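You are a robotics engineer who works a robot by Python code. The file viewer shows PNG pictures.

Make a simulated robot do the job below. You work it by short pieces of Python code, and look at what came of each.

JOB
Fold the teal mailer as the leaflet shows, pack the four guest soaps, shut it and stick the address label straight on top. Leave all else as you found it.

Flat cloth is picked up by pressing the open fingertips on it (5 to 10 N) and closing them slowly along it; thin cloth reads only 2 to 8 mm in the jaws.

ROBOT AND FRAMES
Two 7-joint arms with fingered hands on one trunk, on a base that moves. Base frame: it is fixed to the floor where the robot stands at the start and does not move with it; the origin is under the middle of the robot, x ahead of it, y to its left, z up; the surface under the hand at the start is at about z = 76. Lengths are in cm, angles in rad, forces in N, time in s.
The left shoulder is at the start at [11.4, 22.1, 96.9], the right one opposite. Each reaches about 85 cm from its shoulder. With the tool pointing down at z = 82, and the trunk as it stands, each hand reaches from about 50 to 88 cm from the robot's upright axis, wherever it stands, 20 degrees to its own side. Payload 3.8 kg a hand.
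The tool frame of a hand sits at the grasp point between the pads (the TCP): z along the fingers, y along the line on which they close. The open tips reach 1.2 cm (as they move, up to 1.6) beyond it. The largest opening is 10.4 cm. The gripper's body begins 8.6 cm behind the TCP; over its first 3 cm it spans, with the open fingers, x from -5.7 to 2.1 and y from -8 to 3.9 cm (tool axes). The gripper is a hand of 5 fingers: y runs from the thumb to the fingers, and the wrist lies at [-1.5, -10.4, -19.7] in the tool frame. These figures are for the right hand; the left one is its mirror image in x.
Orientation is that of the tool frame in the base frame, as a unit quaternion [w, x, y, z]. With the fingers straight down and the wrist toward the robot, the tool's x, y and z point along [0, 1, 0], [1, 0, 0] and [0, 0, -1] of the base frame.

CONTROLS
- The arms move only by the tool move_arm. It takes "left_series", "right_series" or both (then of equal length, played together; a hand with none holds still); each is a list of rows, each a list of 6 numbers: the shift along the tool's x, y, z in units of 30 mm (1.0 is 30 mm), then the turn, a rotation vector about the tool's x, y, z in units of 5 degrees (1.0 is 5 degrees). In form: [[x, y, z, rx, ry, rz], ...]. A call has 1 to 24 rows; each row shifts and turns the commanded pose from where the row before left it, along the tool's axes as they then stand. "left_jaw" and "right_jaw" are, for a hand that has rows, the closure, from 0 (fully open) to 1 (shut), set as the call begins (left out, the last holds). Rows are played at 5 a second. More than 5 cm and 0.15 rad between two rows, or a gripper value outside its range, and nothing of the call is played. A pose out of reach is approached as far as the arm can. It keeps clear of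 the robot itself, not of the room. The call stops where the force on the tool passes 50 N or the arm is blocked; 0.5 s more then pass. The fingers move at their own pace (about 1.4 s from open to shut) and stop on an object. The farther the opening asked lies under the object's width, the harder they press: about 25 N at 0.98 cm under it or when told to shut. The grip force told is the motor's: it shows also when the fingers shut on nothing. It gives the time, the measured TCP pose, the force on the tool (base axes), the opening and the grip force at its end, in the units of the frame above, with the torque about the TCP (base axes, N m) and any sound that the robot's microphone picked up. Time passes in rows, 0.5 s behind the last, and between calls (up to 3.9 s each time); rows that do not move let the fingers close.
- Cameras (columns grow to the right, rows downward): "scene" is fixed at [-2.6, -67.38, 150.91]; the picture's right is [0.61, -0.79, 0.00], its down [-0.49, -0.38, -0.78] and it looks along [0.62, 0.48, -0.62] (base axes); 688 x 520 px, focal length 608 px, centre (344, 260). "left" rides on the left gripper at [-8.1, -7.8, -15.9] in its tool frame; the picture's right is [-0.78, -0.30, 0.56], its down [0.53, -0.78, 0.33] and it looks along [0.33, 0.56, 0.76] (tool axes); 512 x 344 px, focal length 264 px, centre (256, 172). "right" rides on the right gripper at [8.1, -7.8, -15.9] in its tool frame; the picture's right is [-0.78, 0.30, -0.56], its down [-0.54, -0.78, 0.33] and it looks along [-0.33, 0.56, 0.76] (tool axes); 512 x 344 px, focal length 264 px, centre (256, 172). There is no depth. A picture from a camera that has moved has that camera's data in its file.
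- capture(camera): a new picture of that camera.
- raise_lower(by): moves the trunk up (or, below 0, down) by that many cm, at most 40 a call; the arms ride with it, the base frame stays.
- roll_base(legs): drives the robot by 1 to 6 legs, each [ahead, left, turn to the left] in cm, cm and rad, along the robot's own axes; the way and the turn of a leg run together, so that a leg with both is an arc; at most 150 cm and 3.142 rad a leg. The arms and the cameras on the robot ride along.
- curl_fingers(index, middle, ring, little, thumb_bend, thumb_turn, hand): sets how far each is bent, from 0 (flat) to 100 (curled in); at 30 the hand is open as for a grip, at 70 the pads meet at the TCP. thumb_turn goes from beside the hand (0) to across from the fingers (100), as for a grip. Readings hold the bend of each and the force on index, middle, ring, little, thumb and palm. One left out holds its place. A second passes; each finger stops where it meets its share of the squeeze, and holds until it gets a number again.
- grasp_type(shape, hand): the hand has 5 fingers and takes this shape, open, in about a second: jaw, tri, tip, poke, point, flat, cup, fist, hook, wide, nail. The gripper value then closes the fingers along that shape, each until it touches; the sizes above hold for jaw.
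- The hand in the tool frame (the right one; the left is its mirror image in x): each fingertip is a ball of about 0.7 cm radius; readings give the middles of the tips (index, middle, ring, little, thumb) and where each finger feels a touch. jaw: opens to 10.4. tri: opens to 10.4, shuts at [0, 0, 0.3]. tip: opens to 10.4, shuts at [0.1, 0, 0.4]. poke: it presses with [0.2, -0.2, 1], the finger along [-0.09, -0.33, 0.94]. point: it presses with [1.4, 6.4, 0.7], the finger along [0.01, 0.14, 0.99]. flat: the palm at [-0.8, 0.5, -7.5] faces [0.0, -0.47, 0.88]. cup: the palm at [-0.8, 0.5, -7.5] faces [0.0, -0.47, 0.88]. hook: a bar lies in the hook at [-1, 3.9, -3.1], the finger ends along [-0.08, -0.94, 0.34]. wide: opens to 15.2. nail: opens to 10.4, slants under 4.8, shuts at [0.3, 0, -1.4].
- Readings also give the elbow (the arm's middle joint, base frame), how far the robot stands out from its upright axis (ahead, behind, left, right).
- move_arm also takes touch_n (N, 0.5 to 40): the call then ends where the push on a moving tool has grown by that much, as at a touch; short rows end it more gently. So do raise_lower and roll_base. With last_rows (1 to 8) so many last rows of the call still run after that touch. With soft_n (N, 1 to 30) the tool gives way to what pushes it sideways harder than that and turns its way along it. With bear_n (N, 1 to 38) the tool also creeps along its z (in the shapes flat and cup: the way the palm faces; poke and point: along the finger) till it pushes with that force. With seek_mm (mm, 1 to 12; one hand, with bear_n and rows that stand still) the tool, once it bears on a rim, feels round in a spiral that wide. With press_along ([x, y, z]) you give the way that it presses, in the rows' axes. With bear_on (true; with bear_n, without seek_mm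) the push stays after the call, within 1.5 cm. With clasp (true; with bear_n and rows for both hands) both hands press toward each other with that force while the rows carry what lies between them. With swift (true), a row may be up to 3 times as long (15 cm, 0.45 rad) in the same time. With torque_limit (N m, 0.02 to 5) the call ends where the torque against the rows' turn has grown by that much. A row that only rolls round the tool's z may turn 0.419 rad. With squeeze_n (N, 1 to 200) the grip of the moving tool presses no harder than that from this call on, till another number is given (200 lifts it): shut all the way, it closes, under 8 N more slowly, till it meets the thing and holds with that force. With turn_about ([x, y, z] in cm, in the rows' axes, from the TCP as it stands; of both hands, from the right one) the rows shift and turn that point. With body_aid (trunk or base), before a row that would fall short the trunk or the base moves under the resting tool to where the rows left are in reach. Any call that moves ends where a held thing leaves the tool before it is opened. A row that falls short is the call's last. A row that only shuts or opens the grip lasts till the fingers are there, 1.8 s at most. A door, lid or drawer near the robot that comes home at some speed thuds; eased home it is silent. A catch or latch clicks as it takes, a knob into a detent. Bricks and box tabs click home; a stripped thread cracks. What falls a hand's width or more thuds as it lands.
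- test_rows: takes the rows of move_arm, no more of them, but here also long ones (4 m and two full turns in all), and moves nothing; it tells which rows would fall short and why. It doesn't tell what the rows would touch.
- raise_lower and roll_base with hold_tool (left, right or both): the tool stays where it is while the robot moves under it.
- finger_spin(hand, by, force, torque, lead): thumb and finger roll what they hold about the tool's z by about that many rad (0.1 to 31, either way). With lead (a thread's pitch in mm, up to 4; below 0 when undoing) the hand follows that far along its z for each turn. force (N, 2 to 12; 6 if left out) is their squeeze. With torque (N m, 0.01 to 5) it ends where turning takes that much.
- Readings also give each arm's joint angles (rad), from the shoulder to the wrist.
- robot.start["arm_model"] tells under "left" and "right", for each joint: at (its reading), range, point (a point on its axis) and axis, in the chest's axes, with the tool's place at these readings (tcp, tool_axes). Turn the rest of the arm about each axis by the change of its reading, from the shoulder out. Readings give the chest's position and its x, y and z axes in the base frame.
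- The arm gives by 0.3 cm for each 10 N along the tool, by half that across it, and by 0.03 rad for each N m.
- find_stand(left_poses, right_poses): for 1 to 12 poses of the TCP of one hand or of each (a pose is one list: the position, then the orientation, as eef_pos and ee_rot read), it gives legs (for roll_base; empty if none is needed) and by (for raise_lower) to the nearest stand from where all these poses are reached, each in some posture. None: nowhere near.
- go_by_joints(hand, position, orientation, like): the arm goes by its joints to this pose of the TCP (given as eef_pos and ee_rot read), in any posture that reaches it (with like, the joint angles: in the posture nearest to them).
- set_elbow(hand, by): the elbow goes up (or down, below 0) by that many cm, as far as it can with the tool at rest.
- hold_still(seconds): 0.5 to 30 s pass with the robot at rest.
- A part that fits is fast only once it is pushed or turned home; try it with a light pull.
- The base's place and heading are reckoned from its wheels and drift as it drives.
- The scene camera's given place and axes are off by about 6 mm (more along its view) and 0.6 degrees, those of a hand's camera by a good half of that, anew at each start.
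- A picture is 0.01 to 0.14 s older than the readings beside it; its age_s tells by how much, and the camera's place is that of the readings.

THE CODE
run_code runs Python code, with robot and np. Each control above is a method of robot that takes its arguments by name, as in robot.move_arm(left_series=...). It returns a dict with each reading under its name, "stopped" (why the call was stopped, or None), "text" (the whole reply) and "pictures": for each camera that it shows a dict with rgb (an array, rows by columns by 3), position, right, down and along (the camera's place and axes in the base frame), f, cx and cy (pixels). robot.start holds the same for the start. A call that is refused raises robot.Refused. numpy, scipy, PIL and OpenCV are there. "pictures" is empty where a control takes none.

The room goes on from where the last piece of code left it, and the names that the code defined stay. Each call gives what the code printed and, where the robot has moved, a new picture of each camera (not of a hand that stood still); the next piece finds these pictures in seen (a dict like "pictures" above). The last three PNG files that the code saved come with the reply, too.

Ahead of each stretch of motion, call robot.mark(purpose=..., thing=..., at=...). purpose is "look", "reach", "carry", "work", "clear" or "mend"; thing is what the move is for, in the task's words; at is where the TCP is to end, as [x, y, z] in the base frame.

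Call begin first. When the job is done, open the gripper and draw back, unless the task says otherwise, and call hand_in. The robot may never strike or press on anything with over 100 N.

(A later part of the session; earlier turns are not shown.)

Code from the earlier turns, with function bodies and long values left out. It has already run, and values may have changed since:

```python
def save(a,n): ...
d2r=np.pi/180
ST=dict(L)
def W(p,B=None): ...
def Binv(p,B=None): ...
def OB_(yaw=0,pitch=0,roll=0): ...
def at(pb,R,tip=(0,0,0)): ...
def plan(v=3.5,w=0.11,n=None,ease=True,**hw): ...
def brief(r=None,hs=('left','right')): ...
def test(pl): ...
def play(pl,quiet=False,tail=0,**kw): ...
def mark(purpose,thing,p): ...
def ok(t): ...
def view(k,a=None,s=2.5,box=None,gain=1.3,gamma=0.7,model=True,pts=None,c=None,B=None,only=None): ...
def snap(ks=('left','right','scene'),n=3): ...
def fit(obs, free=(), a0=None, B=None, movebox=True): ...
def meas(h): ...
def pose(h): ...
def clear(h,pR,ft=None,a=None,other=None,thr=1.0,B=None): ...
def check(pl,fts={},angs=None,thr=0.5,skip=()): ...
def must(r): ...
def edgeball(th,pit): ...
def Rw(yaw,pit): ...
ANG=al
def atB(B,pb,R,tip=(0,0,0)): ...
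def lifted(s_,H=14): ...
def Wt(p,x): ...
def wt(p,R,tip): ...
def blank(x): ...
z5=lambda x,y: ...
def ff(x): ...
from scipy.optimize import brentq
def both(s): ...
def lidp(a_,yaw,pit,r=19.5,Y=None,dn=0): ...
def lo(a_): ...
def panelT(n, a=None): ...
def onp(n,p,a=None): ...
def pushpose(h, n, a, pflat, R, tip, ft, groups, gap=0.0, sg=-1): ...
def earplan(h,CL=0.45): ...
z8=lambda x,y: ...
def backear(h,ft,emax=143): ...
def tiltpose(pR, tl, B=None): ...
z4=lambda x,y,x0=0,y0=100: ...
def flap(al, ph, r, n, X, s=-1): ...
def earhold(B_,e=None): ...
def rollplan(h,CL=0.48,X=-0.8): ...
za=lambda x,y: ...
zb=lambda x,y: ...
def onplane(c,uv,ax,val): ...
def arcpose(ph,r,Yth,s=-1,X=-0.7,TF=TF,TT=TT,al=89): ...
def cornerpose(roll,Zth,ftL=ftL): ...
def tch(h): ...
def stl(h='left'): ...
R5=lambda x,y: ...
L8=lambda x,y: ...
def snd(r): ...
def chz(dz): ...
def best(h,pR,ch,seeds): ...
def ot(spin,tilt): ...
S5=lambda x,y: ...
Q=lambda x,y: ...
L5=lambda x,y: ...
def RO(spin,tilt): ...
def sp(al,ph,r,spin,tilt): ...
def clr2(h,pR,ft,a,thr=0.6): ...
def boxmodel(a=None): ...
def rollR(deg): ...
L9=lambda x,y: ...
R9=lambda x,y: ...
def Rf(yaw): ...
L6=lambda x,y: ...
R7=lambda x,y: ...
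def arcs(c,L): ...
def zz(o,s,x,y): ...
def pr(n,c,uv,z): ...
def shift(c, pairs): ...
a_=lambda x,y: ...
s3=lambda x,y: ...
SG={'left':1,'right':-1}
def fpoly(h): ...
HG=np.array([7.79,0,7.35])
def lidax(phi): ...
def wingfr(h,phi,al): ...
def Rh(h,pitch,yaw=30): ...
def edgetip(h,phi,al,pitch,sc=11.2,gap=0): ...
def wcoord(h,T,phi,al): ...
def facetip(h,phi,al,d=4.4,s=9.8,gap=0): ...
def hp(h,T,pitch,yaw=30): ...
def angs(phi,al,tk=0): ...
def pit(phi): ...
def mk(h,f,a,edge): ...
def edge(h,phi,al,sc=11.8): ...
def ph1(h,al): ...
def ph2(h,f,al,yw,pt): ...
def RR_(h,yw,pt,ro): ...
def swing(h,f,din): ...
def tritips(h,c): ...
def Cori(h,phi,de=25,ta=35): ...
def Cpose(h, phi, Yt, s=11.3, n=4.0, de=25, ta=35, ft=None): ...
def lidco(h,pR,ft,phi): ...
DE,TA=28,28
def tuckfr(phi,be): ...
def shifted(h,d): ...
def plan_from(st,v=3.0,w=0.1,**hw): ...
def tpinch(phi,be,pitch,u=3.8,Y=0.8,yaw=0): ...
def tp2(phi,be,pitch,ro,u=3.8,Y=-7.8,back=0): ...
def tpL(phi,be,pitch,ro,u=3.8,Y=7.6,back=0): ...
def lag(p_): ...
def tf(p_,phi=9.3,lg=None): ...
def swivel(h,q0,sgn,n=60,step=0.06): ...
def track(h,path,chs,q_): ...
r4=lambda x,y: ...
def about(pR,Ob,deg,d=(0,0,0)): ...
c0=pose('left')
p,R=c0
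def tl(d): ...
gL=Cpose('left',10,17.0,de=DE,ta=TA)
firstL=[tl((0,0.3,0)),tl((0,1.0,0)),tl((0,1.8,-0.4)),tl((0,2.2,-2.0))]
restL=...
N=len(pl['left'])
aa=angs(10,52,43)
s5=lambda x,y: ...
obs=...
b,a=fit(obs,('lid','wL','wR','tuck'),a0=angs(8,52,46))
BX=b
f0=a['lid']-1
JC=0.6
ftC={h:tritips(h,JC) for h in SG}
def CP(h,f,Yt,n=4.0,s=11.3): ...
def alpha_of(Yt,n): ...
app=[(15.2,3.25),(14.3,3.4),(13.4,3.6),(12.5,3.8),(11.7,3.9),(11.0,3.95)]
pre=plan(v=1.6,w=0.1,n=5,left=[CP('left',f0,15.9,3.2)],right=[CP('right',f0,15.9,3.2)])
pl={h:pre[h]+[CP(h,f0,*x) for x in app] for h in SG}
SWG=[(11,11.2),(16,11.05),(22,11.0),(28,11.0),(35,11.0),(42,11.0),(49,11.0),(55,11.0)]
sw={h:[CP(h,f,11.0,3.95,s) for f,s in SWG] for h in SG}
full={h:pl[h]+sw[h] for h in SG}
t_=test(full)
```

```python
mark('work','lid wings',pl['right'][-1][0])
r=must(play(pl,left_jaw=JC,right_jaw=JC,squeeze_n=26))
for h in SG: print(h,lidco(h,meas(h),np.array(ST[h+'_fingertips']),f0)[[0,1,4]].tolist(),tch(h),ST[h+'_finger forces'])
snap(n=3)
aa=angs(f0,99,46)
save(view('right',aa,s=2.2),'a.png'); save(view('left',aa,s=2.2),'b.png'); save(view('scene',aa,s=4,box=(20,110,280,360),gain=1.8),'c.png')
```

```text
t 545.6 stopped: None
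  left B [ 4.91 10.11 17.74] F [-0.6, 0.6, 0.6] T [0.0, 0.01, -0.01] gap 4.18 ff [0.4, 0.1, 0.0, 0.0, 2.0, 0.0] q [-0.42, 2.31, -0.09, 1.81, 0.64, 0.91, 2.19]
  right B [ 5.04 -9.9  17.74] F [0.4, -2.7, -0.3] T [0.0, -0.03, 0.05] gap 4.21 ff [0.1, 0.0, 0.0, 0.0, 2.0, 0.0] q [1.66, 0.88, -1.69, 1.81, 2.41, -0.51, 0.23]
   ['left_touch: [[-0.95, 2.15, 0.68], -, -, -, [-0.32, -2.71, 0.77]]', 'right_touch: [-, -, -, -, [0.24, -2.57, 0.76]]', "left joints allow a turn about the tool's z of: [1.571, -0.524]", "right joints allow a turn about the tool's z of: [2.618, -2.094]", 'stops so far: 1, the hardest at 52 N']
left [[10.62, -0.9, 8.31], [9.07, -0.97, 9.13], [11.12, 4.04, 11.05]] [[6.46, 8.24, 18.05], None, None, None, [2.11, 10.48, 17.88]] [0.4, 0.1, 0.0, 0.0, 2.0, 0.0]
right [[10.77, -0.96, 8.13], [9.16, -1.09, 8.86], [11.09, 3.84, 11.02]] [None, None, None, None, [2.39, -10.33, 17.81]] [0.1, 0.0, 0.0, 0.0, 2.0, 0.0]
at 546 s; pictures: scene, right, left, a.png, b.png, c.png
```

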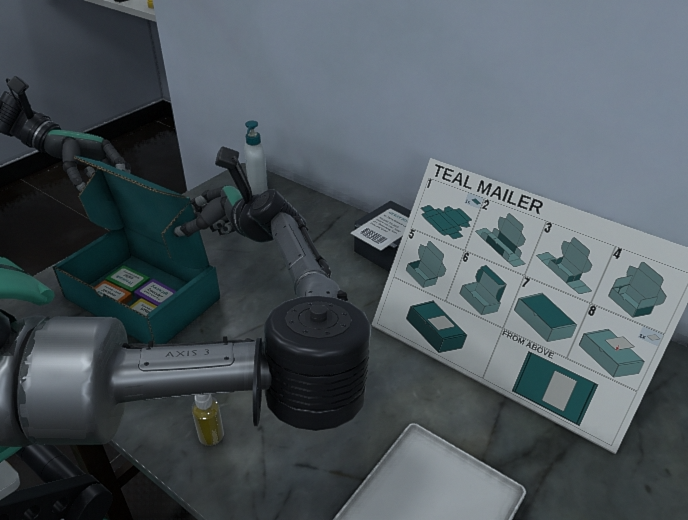

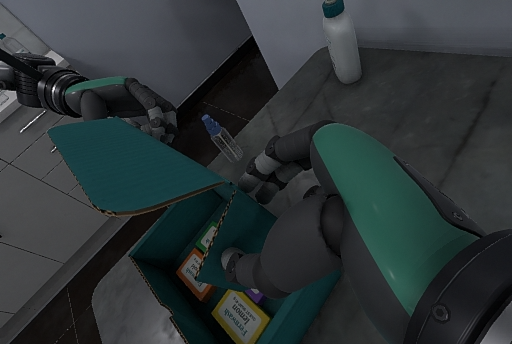

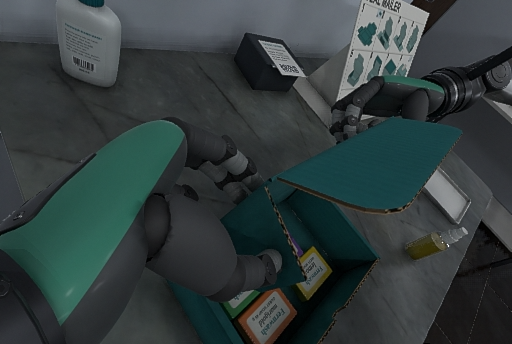

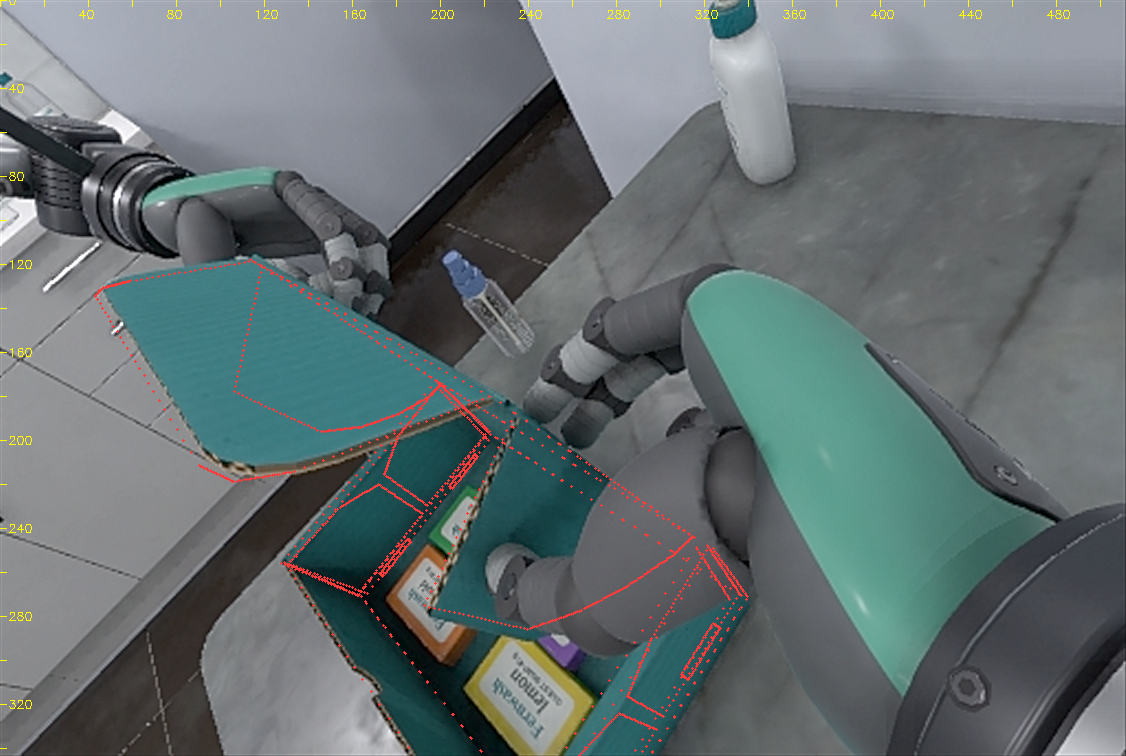

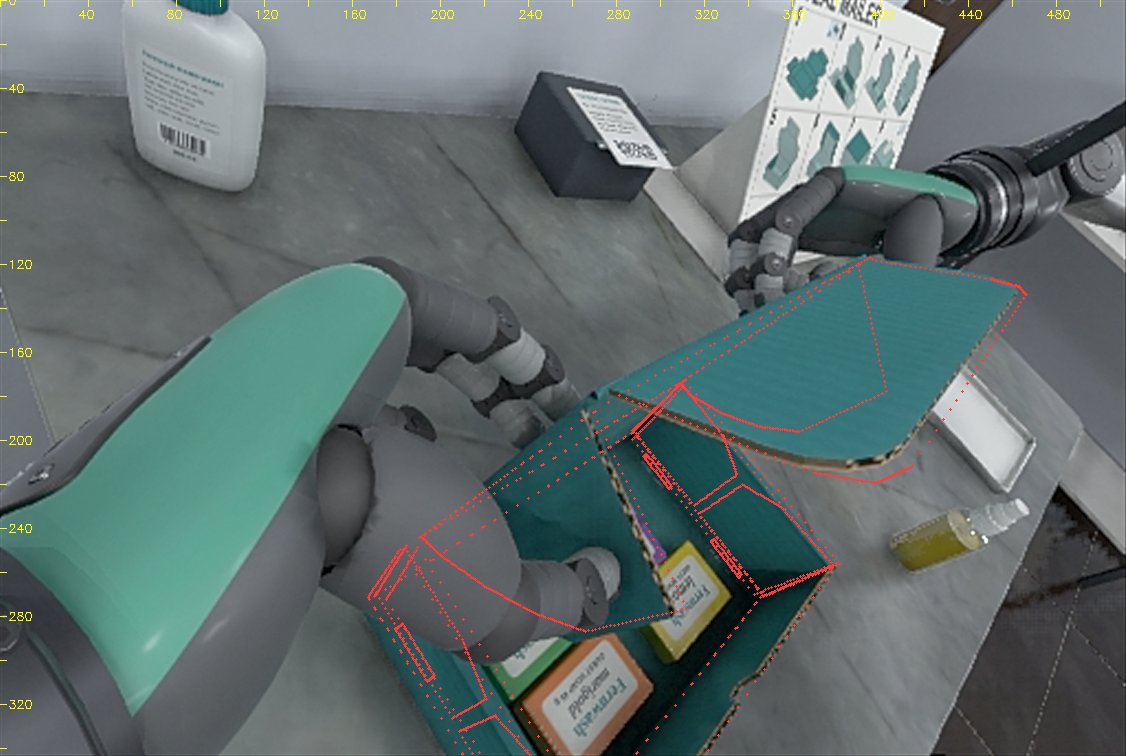

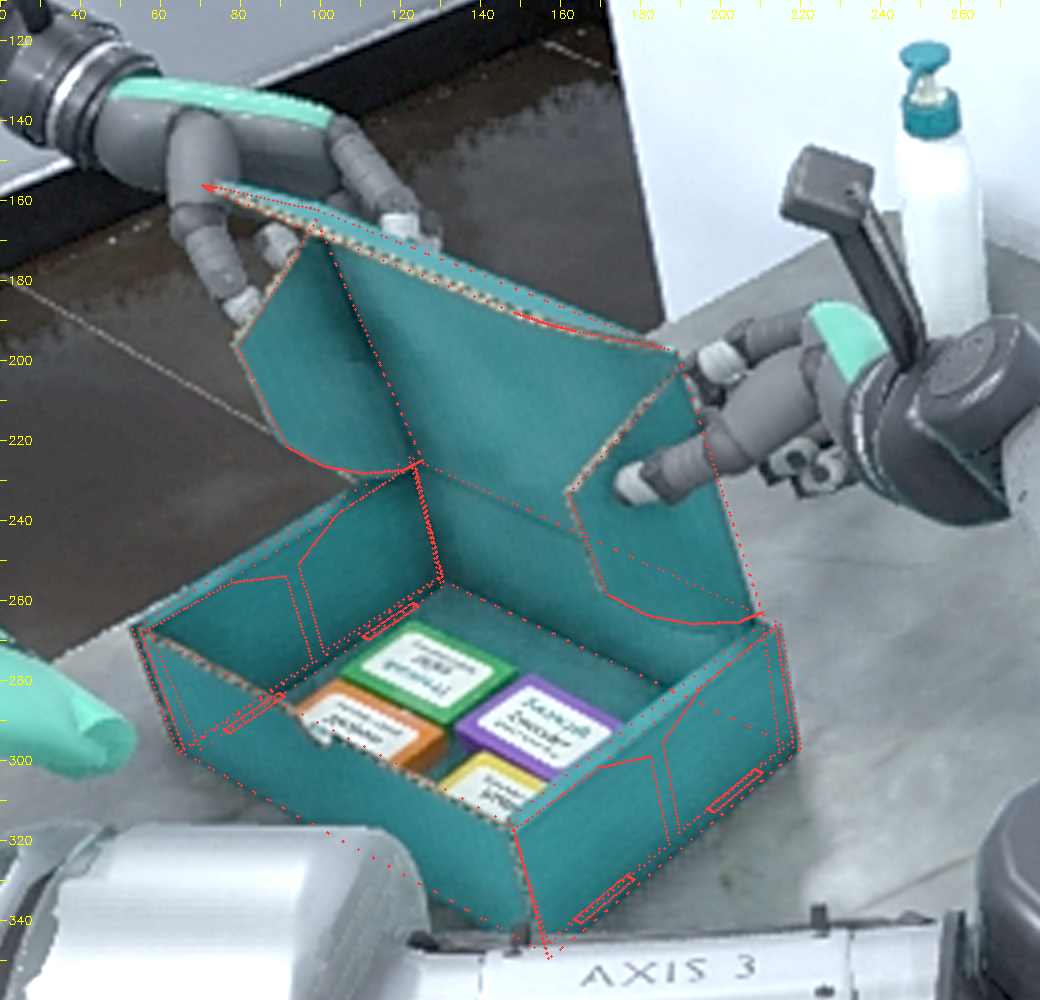

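```python
t_=test(sw); assert ok(t_)
mark('work','lid',sw['right'][-1][0])
r=must(play({h:sw[h][:4] for h in SG}))
for h in SG: print(h,lidco(h,meas(h),np.array(ST[h+'_fingertips']),28)[[0,1,4]].tolist(),tch(h),ST[h+'_finger forces'])
snap(n=3)
aa=angs(28,99,46)
save(view('right',aa,s=2.2),'a.png'); save(view('left',aa,s=2.2),'b.png'); save(view('scene',aa,s=4,box=(20,110,280,360),gain=1.8),'c.png')
```

```text
test 8 rows: every row is in reach
left fingertips at the last pose, as now bent (base frame): [[41.4, 19.7, 90.4], [42.5, 20.5, 89.5], [40.4, 27.2, 90.3], [40.9, 28.4, 90.1], [37.8, 22.2, 86.7]]
right fingertips at the last pose, as now bent (base frame): [[42.4, 3.5, 90.5], [43.8, 2.8, 89.7], [42.7, -4.1, 90.4], [43.5, -5.2, 90.2], [39.5, 0.3, 86.8]]
t 546.9 stopped: None
  left B [ 1.77  9.85 16.02] F [0.0, 0.9, 1.6] T [0.03, 0.01, 0.02] gap 3.92 ff [0.6, 0.1, 0.0, 0.0, 1.7, 0.1] q [-0.21, 2.06, -0.23, 2.0, 0.59, 0.73, 1.78]
  right B [  1.63 -10.05  16.08] F [0.5, -1.8, 1.2] T [0.0, 0.0, 0.05] gap 4.12 ff [0.4, 0.3, 0.0, 0.0, 1.5, 0.0] q [1.53, 1.01, -1.66, 2.04, 2.25, -0.26, 0.02]
   ['left_touch: [[-0.94, 2.26, 0.74], -, -, -, [-0.31, -2.56, 0.78]]', 'right_touch: [[0.91, 2.39, 0.65], -, -, -, [0.37, -2.56, 0.83]]', "left joints allow a turn about the tool's z of: [5.934, -0.873]", "right joints allow a turn about the tool's z of: [0.524, -3.142]", 'stops so far: 1, the hardest at 52 N']
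left [[10.53, -1.14, 8.04], [8.84, -1.06, 8.87], [10.96, 3.93, 10.77]] [[3.21, 7.89, 16.82], None, None, None, [-0.78, 10.17, 15.24]] [0.6, 0.1, 0.0, 0.0, 1.7, 0.1]
right [[10.64, -0.97, 8.17], [9.06, -0.93, 8.95], [11.23, 4.08, 10.97]] [[3.23, -8.13, 16.94], None, None, None, [-0.97, -10.28, 15.32]] [0.4, 0.3, 0.0, 0.0, 1.5, 0.0]
at 547 s; pictures: scene, right, left, a.png, b.png, c.png
```

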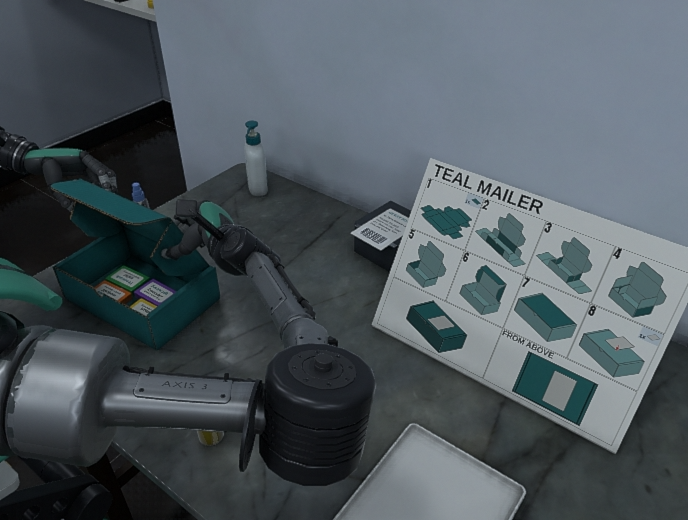

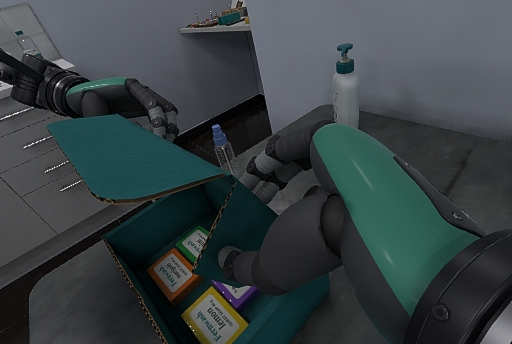

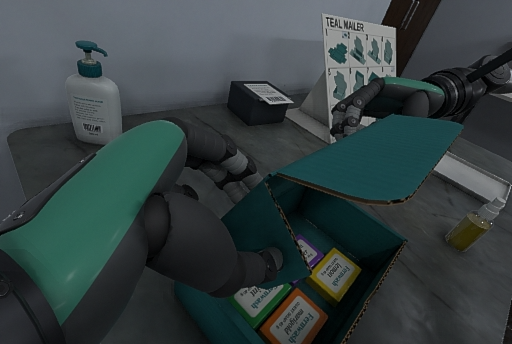

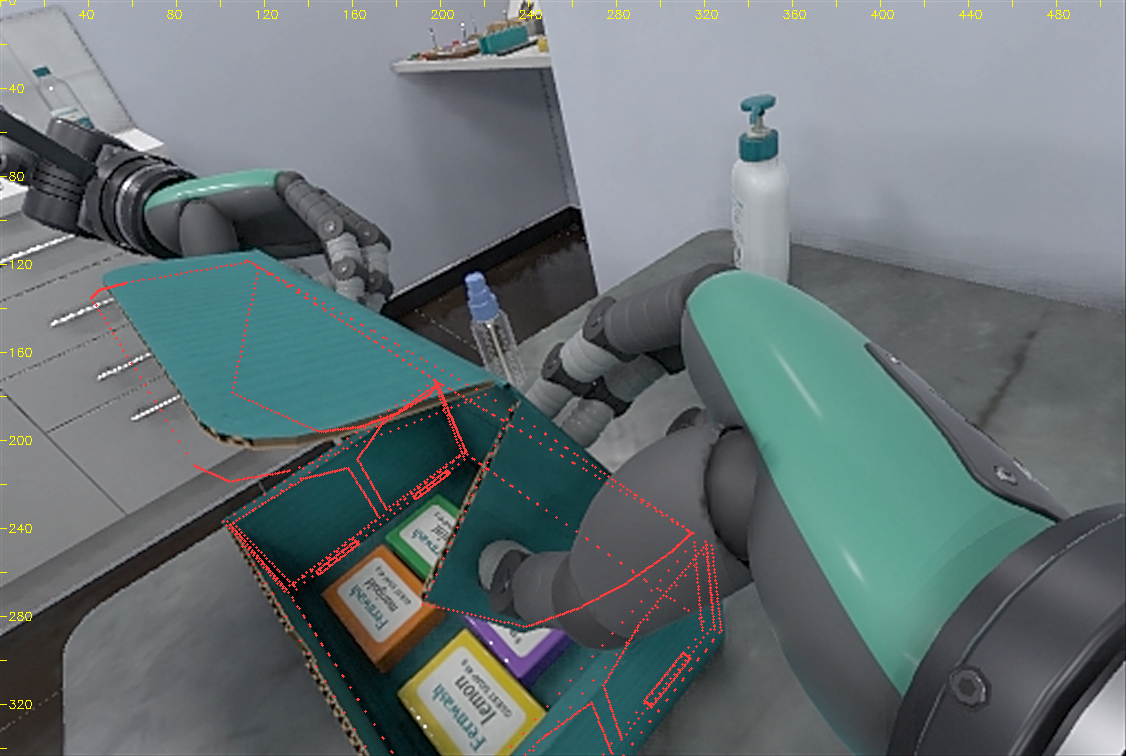

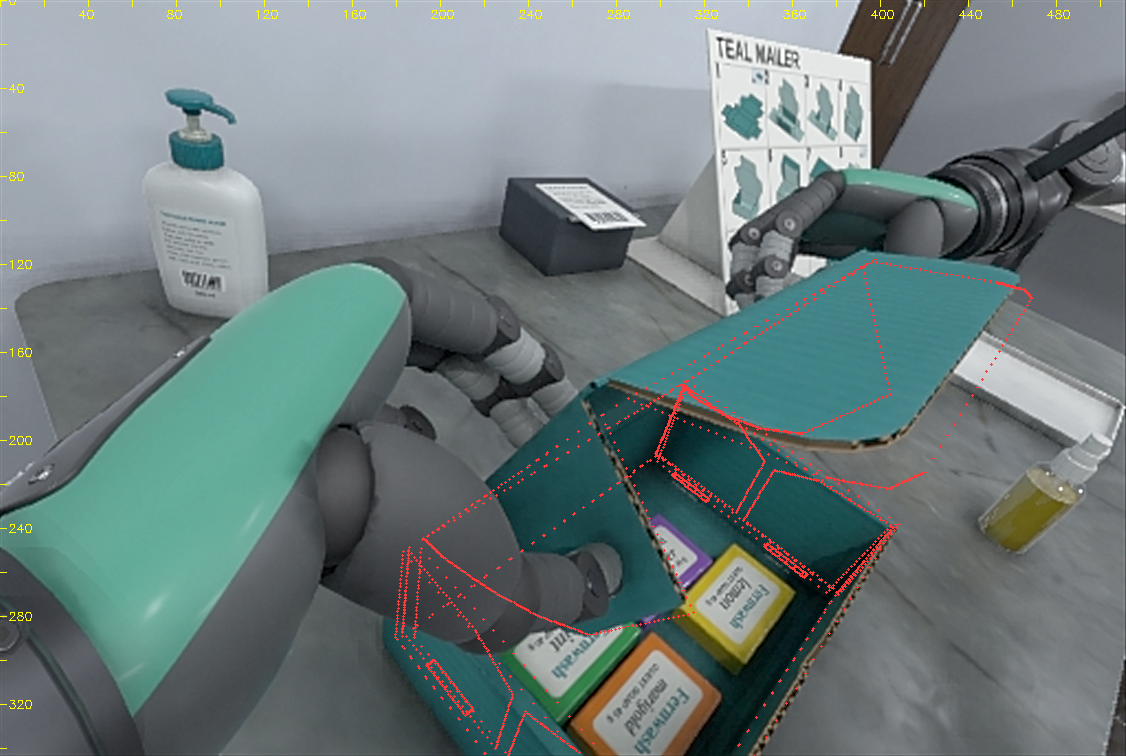

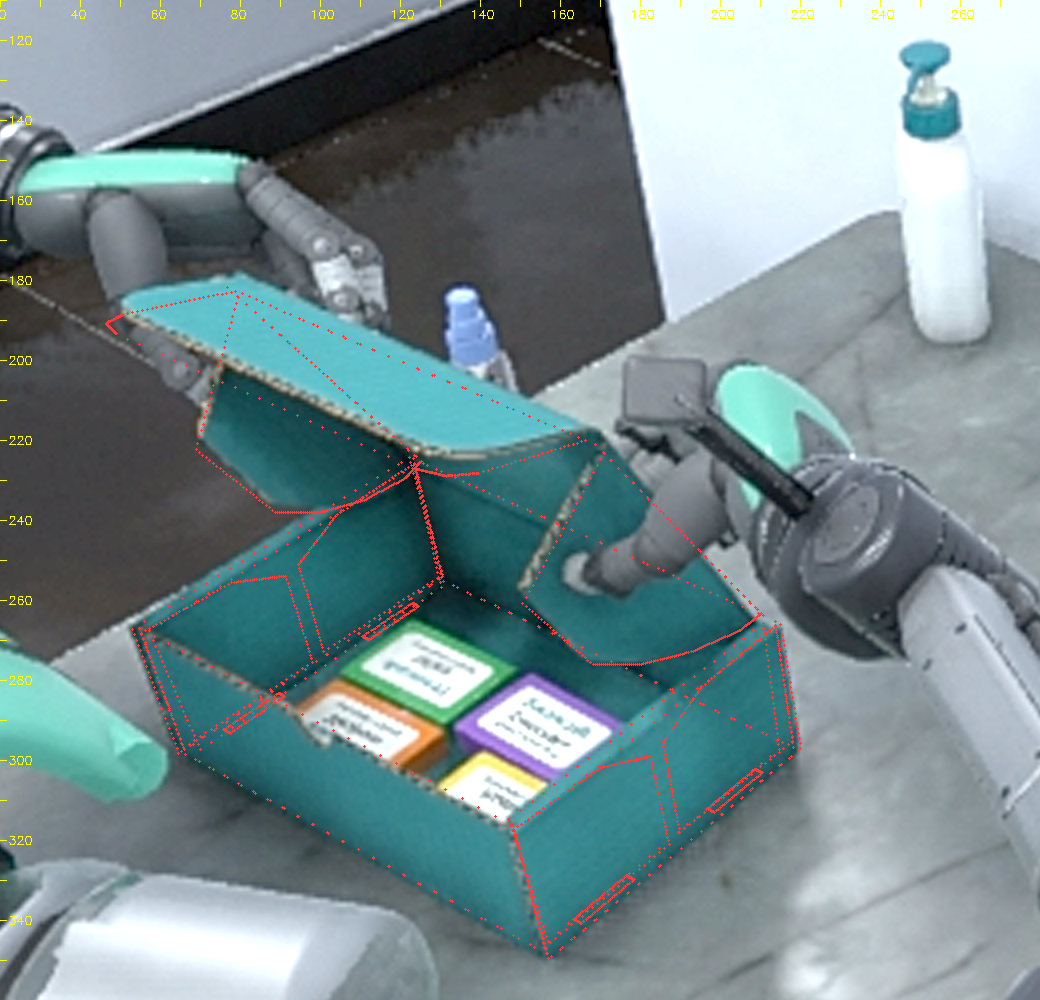

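```python
rest={h:sw[h][4:] for h in SG}; t_=test(rest); assert ok(t_)
r=must(play(rest))
for h in SG: print(h,lidco(h,meas(h),np.array(ST[h+'_fingertips']),55)[[0,1,4]].tolist(),tch(h),ST[h+'_finger forces'])
print(ST['right_elbow'],ST['left_elbow'],ST['chest position'])
snap(n=3)
aa=angs(54,99,41)
save(view('right',aa,s=2.2),'a.png'); save(view('left',aa,s=2.2),'b.png'); save(view('scene',aa,s=4,box=(20,110,280,360),gain=1.8),'c.png')
```

```text
test 4 rows: every row is in reach
left fingertips at the last pose, as now bent (base frame): [[41.3, 19.8, 90.4], [42.5, 20.7, 89.5], [40.3, 27.4, 90.3], [40.9, 28.5, 90.1], [37.9, 22.3, 86.7]]
right fingertips at the last pose, as now bent (base frame): [[42.6, 3.6, 90.5], [44.0, 2.8, 89.6], [42.9, -4.1, 90.4], [43.6, -5.1, 90.2], [39.5, 0.5, 86.8]]
t 548.2 stopped: None
  left B [-1.46 10.03 12.38] F [0.3, 2.2, 1.1] T [0.03, 0.0, -0.06] gap 4.1 ff [1.2, 0.0, 0.0, 0.1, 1.8, 0.0] q [0.14, 1.81, -0.68, 2.11, 0.66, 0.72, 1.06]
  right B [ -1.39 -10.02  12.44] F [-0.4, -1.1, 1.4] T [-0.02, 0.01, 0.03] gap 4.18 ff [0.9, 0.0, 0.0, 0.0, 1.5, 0.0] q [0.82, 1.05, -1.14, 2.16, 2.16, -0.13, -0.64]
   ['left_touch: [[-0.86, 2.23, 0.58], -, -, -, [-0.13, -2.59, 0.83]]', 'right_touch: [[0.89, 2.28, 0.61], -, -, -, [0.35, -2.67, 0.78]]', "left joints allow a turn about the tool's z of: [6.283, -0.698]", "right joints allow a turn about the tool's z of: [0.0, -3.142]", 'stops so far: 1, the hardest at 52 N']
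left [[10.5, -1.21, 8.23], [8.82, -1.12, 9.07], [10.87, 3.79, 11.07]] [[-0.5, 8.25, 13.78], None, None, None, [-3.28, 10.39, 10.39]] [1.2, 0.0, 0.0, 0.1, 1.8, 0.0]
right [[10.47, -1.2, 8.11], [8.98, -1.25, 8.98], [10.89, 3.88, 11.08]] [[-0.43, -8.17, 13.86], None, None, None, [-3.42, -10.38, 10.54]] [0.9, 0.0, 0.0, 0.0, 1.5, 0.0]
[17.05, -46.01, 98.99] [8.71, 50.89, 116.28] [2.14, 0.04, 112.09]
at 548 s; pictures: scene, right, left, a.png, b.png, c.png
```

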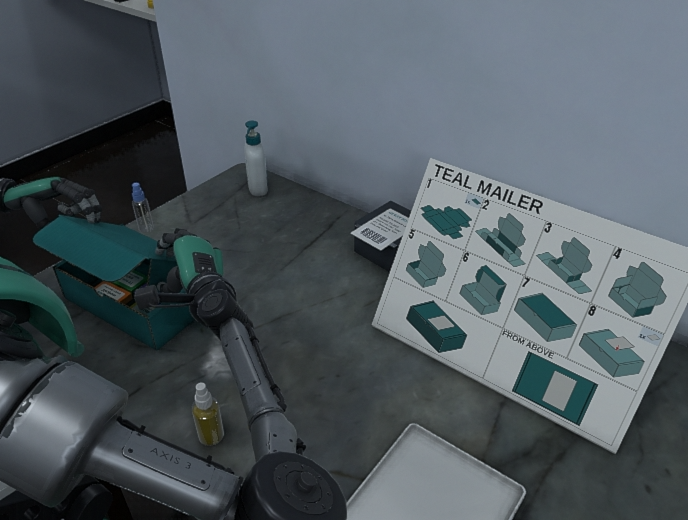

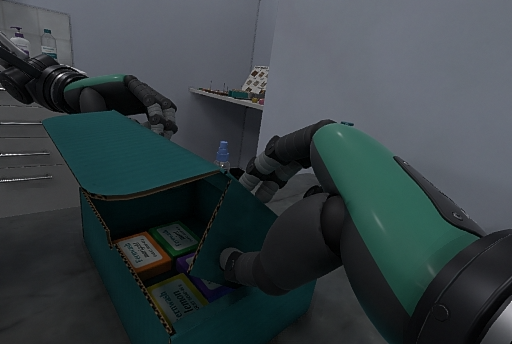

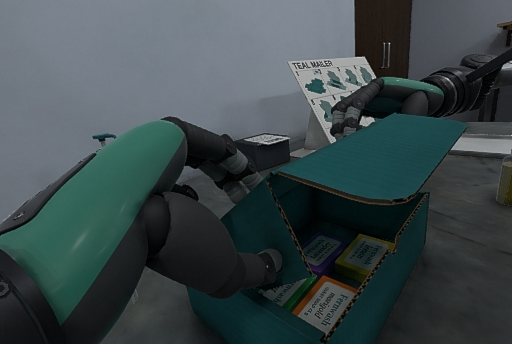

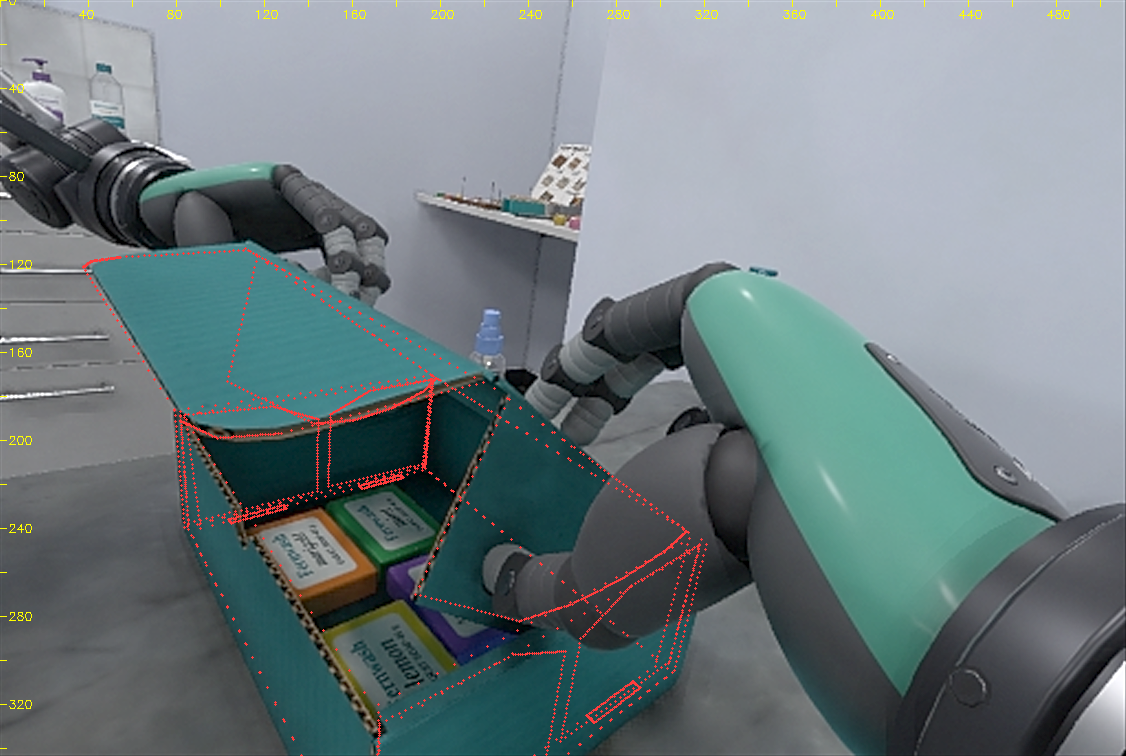

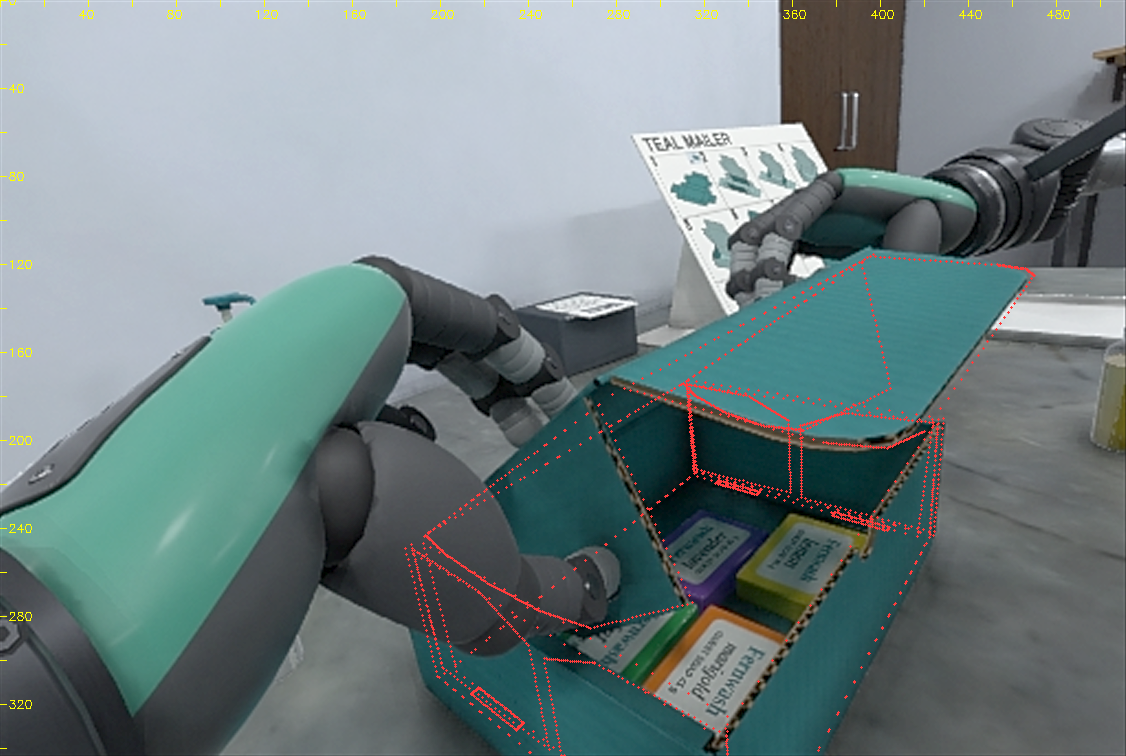

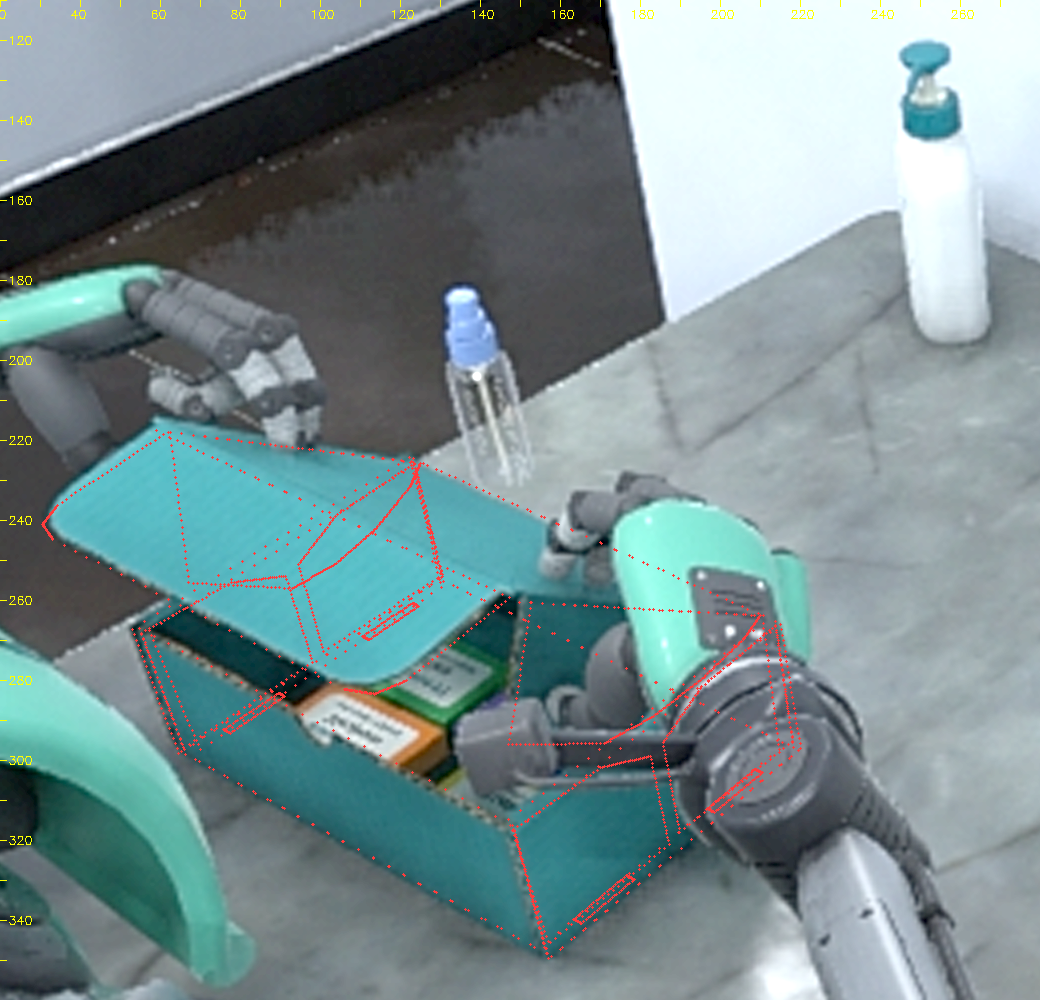

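```python
obs=[('right','wR',5,a_(414,595)),('right','wR',6,a_(504,395)),('right','lid',1,a_(490,377)),('right','F',1,a_(381,731)),('right','F',2,a_(180,413)),('right','tuck',(0,1),a_(330,420)),('right','tuck',(3,4),a_(135,345)),('right','lid',2,a_(248,242)),
('left','wL',5,a_(685,605)),('left','wL',6,a_(587,397)),('left','F',2,a_(712,748)),('left','F',1,a_(938,421)),('left','tuck',(6,7),a_(780,437)),('left','tuck',(3,4),a_(980,345)),('left','lid',1,a_(869,249)),
('scene','F',2,(20+135/4,110+628/4)),('scene','F',1,(20+512/4,110+826/4)),('scene','oR',0,(20+548/4,110+955/4)),('scene','lid',2,(20+157/4,110+419/4))]
b,a=fit(obs,('lid','wL','wR','tuck'),a0=angs(53,99,41)); print(Binv(b['c']))
BX=b; ANG.update(a); f0=a['lid']-1; b0=a['tuck']
JT=0.585; ftT=tritips('right',JT); DT=np.linalg.norm((ftT[0]+ftT[1])[1:]/2-ftT[4][1:]); print(DT)
def Tpose(phi,be,u=4.6,gapT=0,nf=-0.95,Y=0.5,ro=8):
    s_,n_=lidax(phi); O_,t_,m_=tuckfr(phi,be); th=O_+u*t_+(0.9+gapT)*m_+[0,Y,0]
    n=(th-HG)@n_; dn=nf-n; ds=-np.sqrt(DT**2-dn**2); y=(ds*s_+dn*n_)/DT
    pt=np.degrees(np.arctan2(y[2],y[0]))-np.degrees(np.arctan2(ftT[0][2]-ftT[4][2],DT))*0
    return at(th,OB_(0,pt,ro),ftT[4]),pt,(th-HG)@s_+ds
for ph,be in [(f0,b0),(f0,60),(f0,80),(f0,95),(f0,108),(62,108),(68,108)]:
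    pR,pt,sf=Tpose(ph,be); print(ph,be,round(pt,1),round(sf,2),np.round(Binv(pR[0]),1),clear('right',pR,ftT,angs(ph,89,be),thr=1.2))
```

```text
box [42.1  11.82 76.28] 0.072 {'lid': np.float64(54.0), 'wL': np.float64(97.0), 'wR': np.float64(95.4), 'tuck': np.float64(45.3)} res [ 0.9 -0.5  1.2 -2.1  0.9  0.7 -4.  -8.  -0.1 -1.6 -0.7 -0.2 -0.2  0.7 -0.8 -0.5  0.5  1.1  3.7 -7.2  0.7 -0.4  0.6  0.2  1.1  0.8  0.6 -0.5 -1.3
 -0.4 -1.2  0.8 -0.4  1. ]
[-0.04  0.14  0.  ]
5.840143524028327
53.030386722711675 45.31187240121212 0.9 14.27 [-5.9  0.5 16.9] {'f1t-lid': -0.0, 'tht-tuck': 0.1, 'f0t-lid': 0.2, 'f1t-tuck': 0.4, 'f0t-tuck': 0.4}
53.030386722711675 60 13.2 14.34 [-5.9  0.5 16.4] {'f1t-lid': -0.0, 'tht-tuck': 0.1, 'f0t-lid': 0.2, 'f1t-tuck': 0.4, 'f0t-tuck': 0.4}
53.030386722711675 80 28.8 14.28 [-5.7  0.5 15.6] {'f1t-lid': 0.0, 'tht-tuck': 0.1, 'f0t-lid': 0.2, 'f0t-tuck': 0.4, 'f1t-tuck': 0.5}
53.030386722711675 95 36.9 13.88 [-5.2  0.5 15. ] {'f1t-lid': 0.1, 'tht-tuck': 0.1, 'f0t-lid': 0.2, 'f0t-tuck': 0.7, 'f1t-tuck': 0.8}
53.030386722711675 108 36.6 12.79 [-4.3  0.5 14.3] {'f1t-lid': 0.1, 'tht-tuck': 0.1, 'f0t-lid': 0.2, 'f2-lid': 0.6, 'f2-tuck': 0.6}
62 108 45.6 12.79 [-5.3  0.5 12.4] {'f1t-lid': 0.1, 'tht-tuck': 0.1, 'f0t-lid': 0.2, 'f2-lid': 0.6, 'f2-tuck': 0.6}
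68 108 51.6 12.79 [-5.7  0.5 11. ] {'f1t-lid': 0.1, 'tht-tuck': 0.1, 'f0t-lid': 0.2, 'tht-F': 0.3, 'f2-lid': 0.6, 'f2-tuck': 0.6}
at 548 s; pictures: none, as the robot has not moved
```

```python
import inspect
names=['upd','brief','meas','pose','tips','tipp','tch','snd','W','Binv','ori','OB_','at','wt','plan','plan_from','play','must','test','ok','check','clear','rel','along','jawtips','tritips','mark','snap','view','save','proj','ray','onz','tri','boxmodel','fit','angs','lidax','wingfr','tuckfr','lidco','Cori','Cpose','CP','Tpose','about','ik','fk','chest','chz','track','swivel','torows','rv','Rz']
snap()
save(view('scene',s=2.0,model=False),'s.png'); save(view('left',model=False),'l.png'); save(view('right',model=False),'r.png')
brief()
```

```text
t 548.2 stopped: None
  left B [-1.49  9.88 12.38] F [0.3, 2.2, 1.1] T [0.03, 0.0, -0.06] gap 4.1 ff [1.2, 0.0, 0.0, 0.1, 1.8, 0.0] q [0.14, 1.81, -0.68, 2.11, 0.66, 0.72, 1.06]
  right B [ -1.28 -10.17  12.44] F [-0.4, -1.1, 1.4] T [-0.02, 0.01, 0.03] gap 4.18 ff [0.9, 0.0, 0.0, 0.0, 1.5, 0.0] q [0.82, 1.05, -1.14, 2.16, 2.16, -0.13, -0.64]
at 548 s; pictures: s.png, l.png, r.png
```

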